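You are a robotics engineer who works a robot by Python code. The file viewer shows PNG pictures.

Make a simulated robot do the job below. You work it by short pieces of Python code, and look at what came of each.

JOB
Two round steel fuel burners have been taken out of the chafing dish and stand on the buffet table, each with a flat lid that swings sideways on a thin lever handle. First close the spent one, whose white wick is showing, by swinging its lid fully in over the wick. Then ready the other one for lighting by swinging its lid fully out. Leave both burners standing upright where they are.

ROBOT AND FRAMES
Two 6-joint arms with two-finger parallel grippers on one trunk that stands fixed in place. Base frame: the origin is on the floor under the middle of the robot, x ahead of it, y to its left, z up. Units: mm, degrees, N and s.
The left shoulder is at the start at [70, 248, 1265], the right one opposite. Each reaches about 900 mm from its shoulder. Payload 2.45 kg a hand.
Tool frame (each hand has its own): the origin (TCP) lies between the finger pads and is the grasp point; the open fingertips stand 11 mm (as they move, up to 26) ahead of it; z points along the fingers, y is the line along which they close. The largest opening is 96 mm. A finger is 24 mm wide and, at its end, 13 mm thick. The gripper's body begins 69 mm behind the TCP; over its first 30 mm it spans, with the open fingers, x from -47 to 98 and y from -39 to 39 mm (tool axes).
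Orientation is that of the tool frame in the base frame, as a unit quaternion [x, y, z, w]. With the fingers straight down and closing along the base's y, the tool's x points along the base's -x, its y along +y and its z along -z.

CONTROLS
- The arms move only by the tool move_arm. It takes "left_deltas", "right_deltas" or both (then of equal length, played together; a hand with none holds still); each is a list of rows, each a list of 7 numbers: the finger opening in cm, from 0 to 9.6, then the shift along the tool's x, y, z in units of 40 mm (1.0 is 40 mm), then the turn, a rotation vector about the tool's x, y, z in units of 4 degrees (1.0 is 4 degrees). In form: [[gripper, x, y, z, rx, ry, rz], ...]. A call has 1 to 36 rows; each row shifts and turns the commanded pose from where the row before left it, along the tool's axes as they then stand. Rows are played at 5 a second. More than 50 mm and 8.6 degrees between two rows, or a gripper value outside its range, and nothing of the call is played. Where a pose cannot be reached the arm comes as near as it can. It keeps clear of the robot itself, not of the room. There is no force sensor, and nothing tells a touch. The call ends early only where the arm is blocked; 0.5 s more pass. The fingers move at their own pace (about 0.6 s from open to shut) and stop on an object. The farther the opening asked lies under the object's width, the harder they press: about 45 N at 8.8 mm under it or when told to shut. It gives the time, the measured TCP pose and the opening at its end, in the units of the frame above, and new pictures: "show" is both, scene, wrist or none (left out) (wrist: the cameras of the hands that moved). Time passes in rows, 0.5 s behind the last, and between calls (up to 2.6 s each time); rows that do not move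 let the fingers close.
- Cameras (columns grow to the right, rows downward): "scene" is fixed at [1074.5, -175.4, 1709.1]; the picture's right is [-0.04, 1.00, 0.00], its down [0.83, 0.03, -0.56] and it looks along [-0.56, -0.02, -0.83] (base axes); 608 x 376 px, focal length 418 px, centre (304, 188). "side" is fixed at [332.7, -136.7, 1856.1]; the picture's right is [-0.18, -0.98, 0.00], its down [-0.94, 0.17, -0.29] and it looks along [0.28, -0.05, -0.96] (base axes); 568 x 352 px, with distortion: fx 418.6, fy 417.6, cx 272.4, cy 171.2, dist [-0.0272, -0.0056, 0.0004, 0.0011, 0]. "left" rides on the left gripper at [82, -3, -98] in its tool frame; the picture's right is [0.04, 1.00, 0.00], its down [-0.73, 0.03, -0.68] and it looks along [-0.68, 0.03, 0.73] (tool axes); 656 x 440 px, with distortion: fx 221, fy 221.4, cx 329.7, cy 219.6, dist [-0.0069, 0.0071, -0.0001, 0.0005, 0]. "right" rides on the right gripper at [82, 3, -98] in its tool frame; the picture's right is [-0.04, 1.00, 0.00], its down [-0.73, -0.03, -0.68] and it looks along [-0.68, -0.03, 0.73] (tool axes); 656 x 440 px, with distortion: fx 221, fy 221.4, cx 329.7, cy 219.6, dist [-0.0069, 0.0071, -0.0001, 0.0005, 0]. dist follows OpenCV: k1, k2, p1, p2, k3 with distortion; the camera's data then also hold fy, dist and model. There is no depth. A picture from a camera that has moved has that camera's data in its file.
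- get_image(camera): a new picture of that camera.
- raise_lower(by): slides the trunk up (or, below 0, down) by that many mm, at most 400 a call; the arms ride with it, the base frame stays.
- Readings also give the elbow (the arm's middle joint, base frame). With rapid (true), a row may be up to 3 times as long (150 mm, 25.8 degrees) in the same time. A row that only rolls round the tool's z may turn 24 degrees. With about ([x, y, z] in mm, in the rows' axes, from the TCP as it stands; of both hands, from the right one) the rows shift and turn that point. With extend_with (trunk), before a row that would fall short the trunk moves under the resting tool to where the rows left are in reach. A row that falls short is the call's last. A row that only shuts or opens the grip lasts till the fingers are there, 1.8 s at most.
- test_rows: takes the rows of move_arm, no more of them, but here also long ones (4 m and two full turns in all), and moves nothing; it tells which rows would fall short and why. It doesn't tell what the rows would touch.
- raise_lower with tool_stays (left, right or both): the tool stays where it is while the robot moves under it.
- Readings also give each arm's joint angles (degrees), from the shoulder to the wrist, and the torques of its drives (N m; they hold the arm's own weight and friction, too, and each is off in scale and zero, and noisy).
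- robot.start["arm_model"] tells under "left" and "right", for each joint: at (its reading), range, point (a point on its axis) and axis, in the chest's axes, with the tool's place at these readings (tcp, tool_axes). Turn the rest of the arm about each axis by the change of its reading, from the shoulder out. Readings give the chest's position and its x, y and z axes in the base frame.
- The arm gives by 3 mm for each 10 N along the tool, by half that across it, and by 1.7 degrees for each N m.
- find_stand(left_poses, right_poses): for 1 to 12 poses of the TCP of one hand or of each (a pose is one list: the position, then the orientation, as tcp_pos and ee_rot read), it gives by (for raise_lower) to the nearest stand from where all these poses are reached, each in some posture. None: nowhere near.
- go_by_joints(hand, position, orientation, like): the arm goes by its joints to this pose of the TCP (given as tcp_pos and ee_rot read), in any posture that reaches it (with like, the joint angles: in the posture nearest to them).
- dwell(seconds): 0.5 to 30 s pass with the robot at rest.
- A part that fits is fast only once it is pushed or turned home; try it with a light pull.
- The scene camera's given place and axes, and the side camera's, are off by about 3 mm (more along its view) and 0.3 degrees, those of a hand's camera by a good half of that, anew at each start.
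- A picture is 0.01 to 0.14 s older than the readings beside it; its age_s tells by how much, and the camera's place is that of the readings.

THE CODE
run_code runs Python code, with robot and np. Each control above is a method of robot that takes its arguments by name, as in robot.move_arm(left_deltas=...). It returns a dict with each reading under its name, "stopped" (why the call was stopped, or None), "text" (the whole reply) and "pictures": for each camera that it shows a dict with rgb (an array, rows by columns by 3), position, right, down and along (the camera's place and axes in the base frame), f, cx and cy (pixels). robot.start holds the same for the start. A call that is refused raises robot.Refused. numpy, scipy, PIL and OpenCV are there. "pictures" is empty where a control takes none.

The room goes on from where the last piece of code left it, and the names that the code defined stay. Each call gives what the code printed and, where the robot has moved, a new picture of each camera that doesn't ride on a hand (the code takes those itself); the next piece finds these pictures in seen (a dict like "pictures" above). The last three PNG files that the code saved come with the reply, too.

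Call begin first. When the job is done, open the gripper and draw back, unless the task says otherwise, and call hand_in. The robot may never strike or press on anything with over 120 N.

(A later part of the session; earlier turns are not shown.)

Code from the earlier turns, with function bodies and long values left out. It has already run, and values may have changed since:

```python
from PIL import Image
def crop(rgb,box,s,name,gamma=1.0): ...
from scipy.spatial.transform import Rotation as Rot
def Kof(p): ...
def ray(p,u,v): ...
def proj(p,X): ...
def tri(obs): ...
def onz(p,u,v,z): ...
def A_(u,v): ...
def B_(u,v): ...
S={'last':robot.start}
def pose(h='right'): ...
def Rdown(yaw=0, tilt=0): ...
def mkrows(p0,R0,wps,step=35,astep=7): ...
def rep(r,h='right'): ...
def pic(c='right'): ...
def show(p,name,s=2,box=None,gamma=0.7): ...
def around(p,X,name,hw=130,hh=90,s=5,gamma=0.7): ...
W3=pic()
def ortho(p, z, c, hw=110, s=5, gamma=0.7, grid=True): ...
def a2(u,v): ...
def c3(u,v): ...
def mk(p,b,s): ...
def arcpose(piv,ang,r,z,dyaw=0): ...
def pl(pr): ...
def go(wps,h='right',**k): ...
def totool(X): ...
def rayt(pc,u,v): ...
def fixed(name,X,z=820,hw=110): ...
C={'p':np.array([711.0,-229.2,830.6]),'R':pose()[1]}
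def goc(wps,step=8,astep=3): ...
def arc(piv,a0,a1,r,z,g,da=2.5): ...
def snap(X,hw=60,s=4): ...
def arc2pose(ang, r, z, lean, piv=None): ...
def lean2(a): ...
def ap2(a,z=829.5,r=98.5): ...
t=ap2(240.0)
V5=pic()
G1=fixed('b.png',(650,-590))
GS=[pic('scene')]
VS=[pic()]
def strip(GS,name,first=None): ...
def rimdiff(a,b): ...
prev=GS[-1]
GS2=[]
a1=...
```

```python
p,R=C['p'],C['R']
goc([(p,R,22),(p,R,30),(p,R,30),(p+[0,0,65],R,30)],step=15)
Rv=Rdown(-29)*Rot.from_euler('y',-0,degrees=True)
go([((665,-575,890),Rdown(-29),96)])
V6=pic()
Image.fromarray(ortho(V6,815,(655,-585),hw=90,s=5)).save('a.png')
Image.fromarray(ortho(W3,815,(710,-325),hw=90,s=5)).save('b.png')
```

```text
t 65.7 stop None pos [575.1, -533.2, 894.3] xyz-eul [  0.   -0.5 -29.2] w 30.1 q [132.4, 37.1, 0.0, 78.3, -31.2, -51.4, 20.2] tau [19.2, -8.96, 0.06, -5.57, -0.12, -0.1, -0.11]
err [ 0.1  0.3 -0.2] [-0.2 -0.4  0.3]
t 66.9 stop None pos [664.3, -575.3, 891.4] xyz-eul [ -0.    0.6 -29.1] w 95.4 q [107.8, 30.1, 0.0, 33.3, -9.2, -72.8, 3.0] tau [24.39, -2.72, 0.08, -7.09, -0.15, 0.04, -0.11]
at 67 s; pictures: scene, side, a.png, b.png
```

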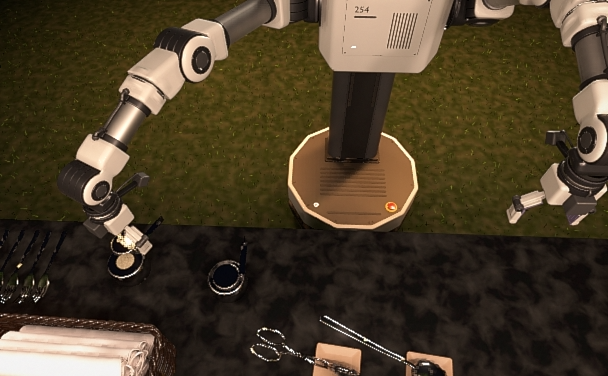

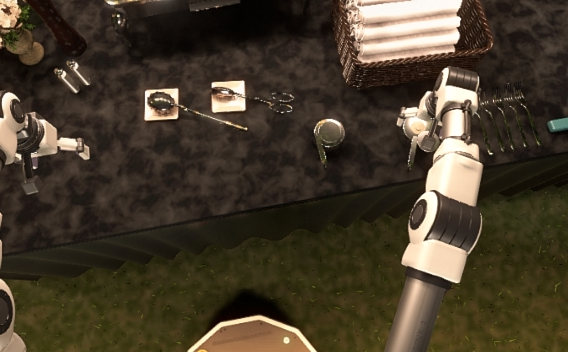

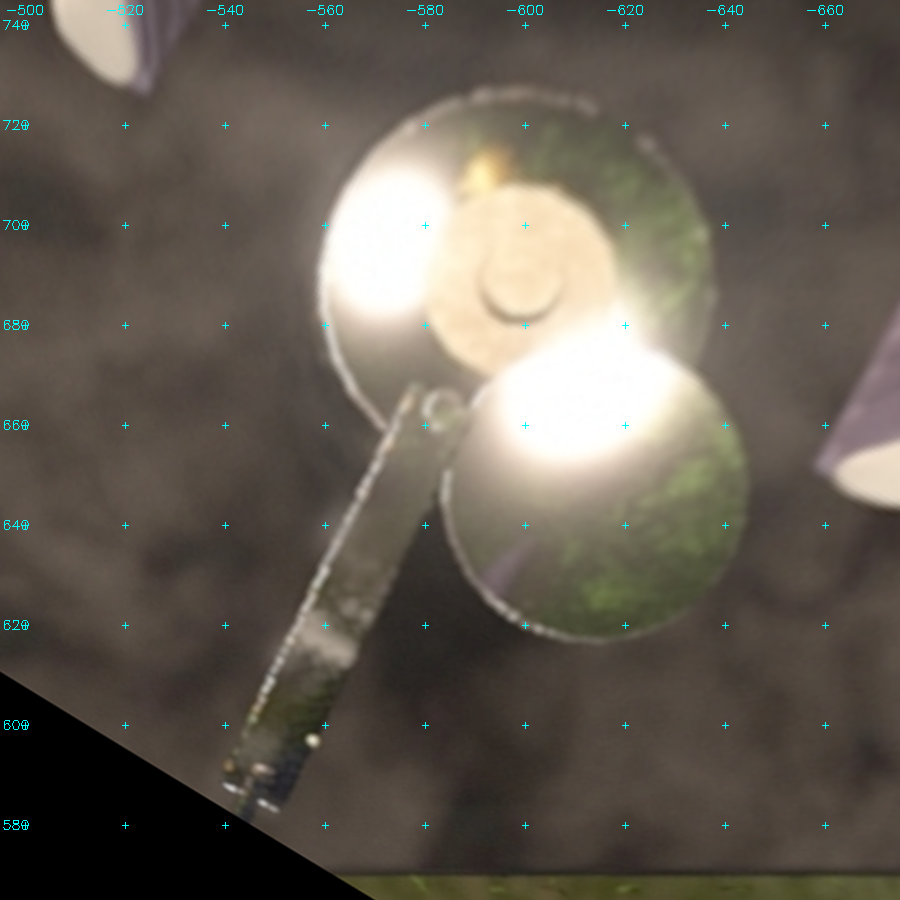

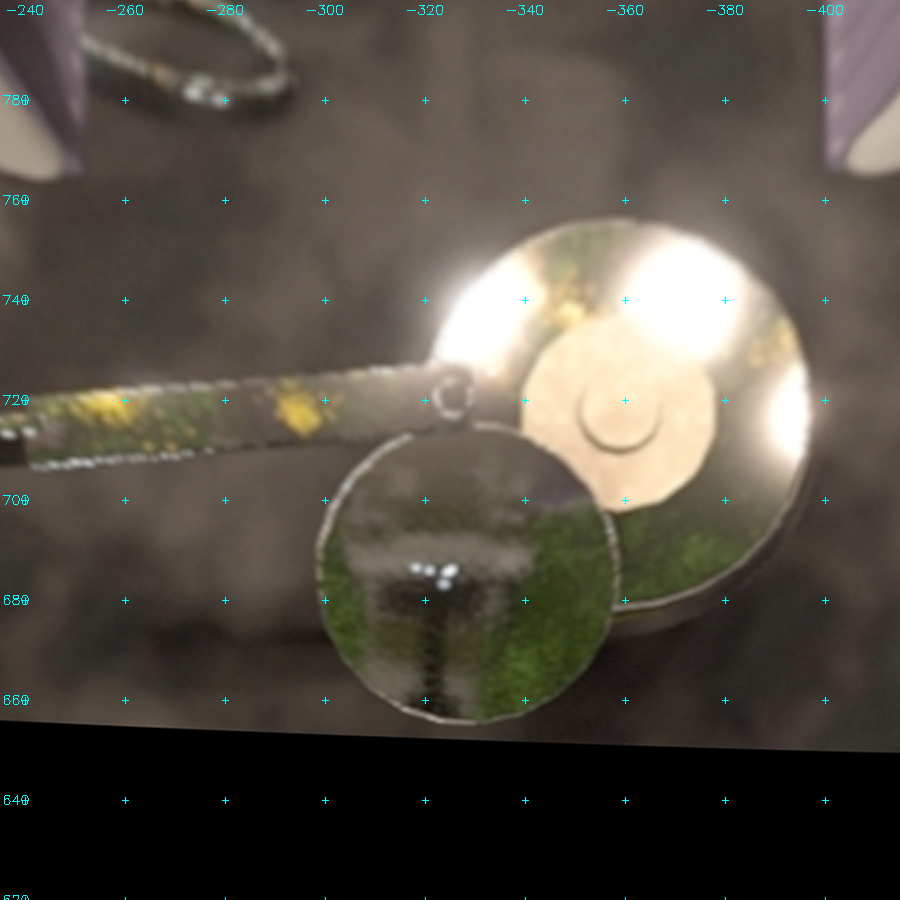

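```python
go([((640,-560,960),Rdown(-20),96),((500,-480,1000),Rdown(0),96)])
S['last']=robot.dwell(seconds=2)
a=pic('scene'); b=pic('side')
crop(a['rgb'],(80,200,320,320),5,'a.png',0.6)
crop(b['rgb'],(260,90,480,180),5,'b.png',0.6)
```

```text
t 68.9 stop None pos [498.6, -479.8, 996.8] xyz-eul [-0.5 -0.8  0.1] w 95.4 q [156.7, 40.3, 0.0, 99.9, -44.3, -58.4, 7.7] tau [14.68, -11.38, 0.02, -5.12, -0.19, -0.12, -0.09]
at 71 s; pictures: scene, side, a.png, b.png
```

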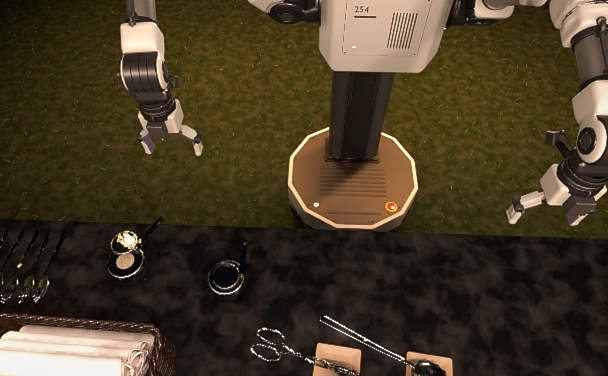

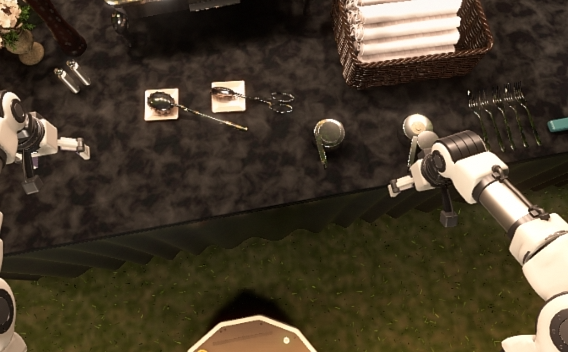

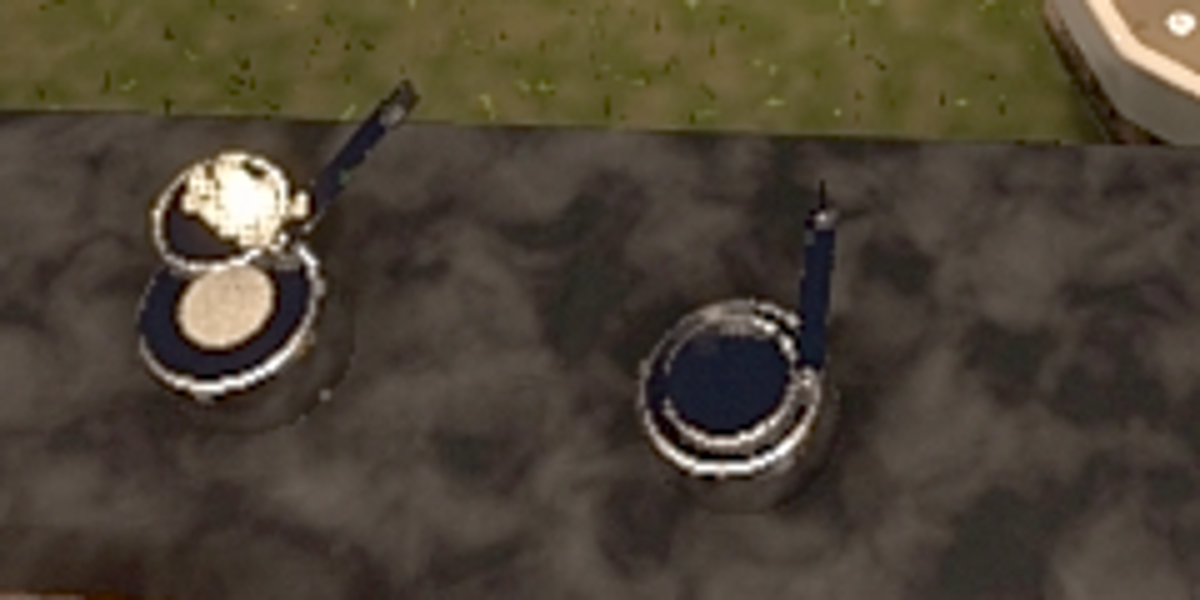

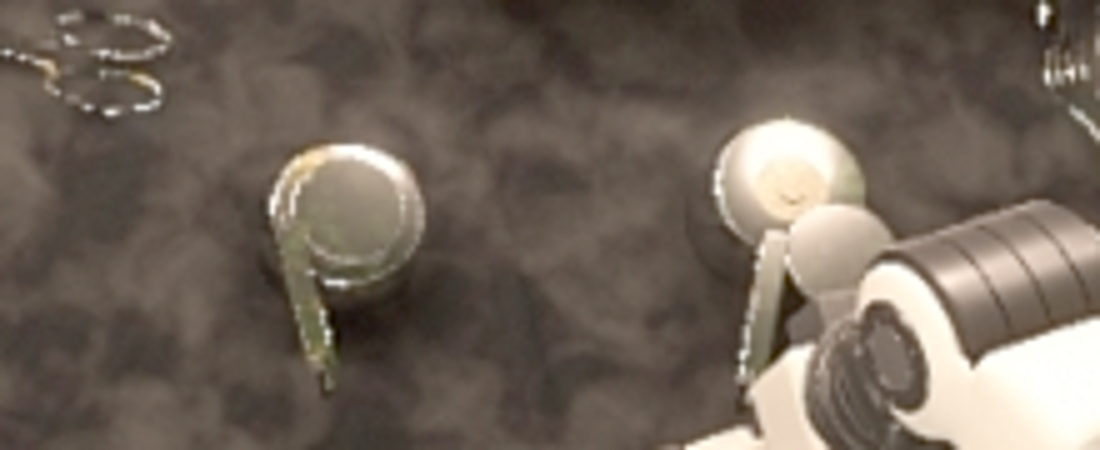

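Request:
hand_in()

```text
Handed in.
```

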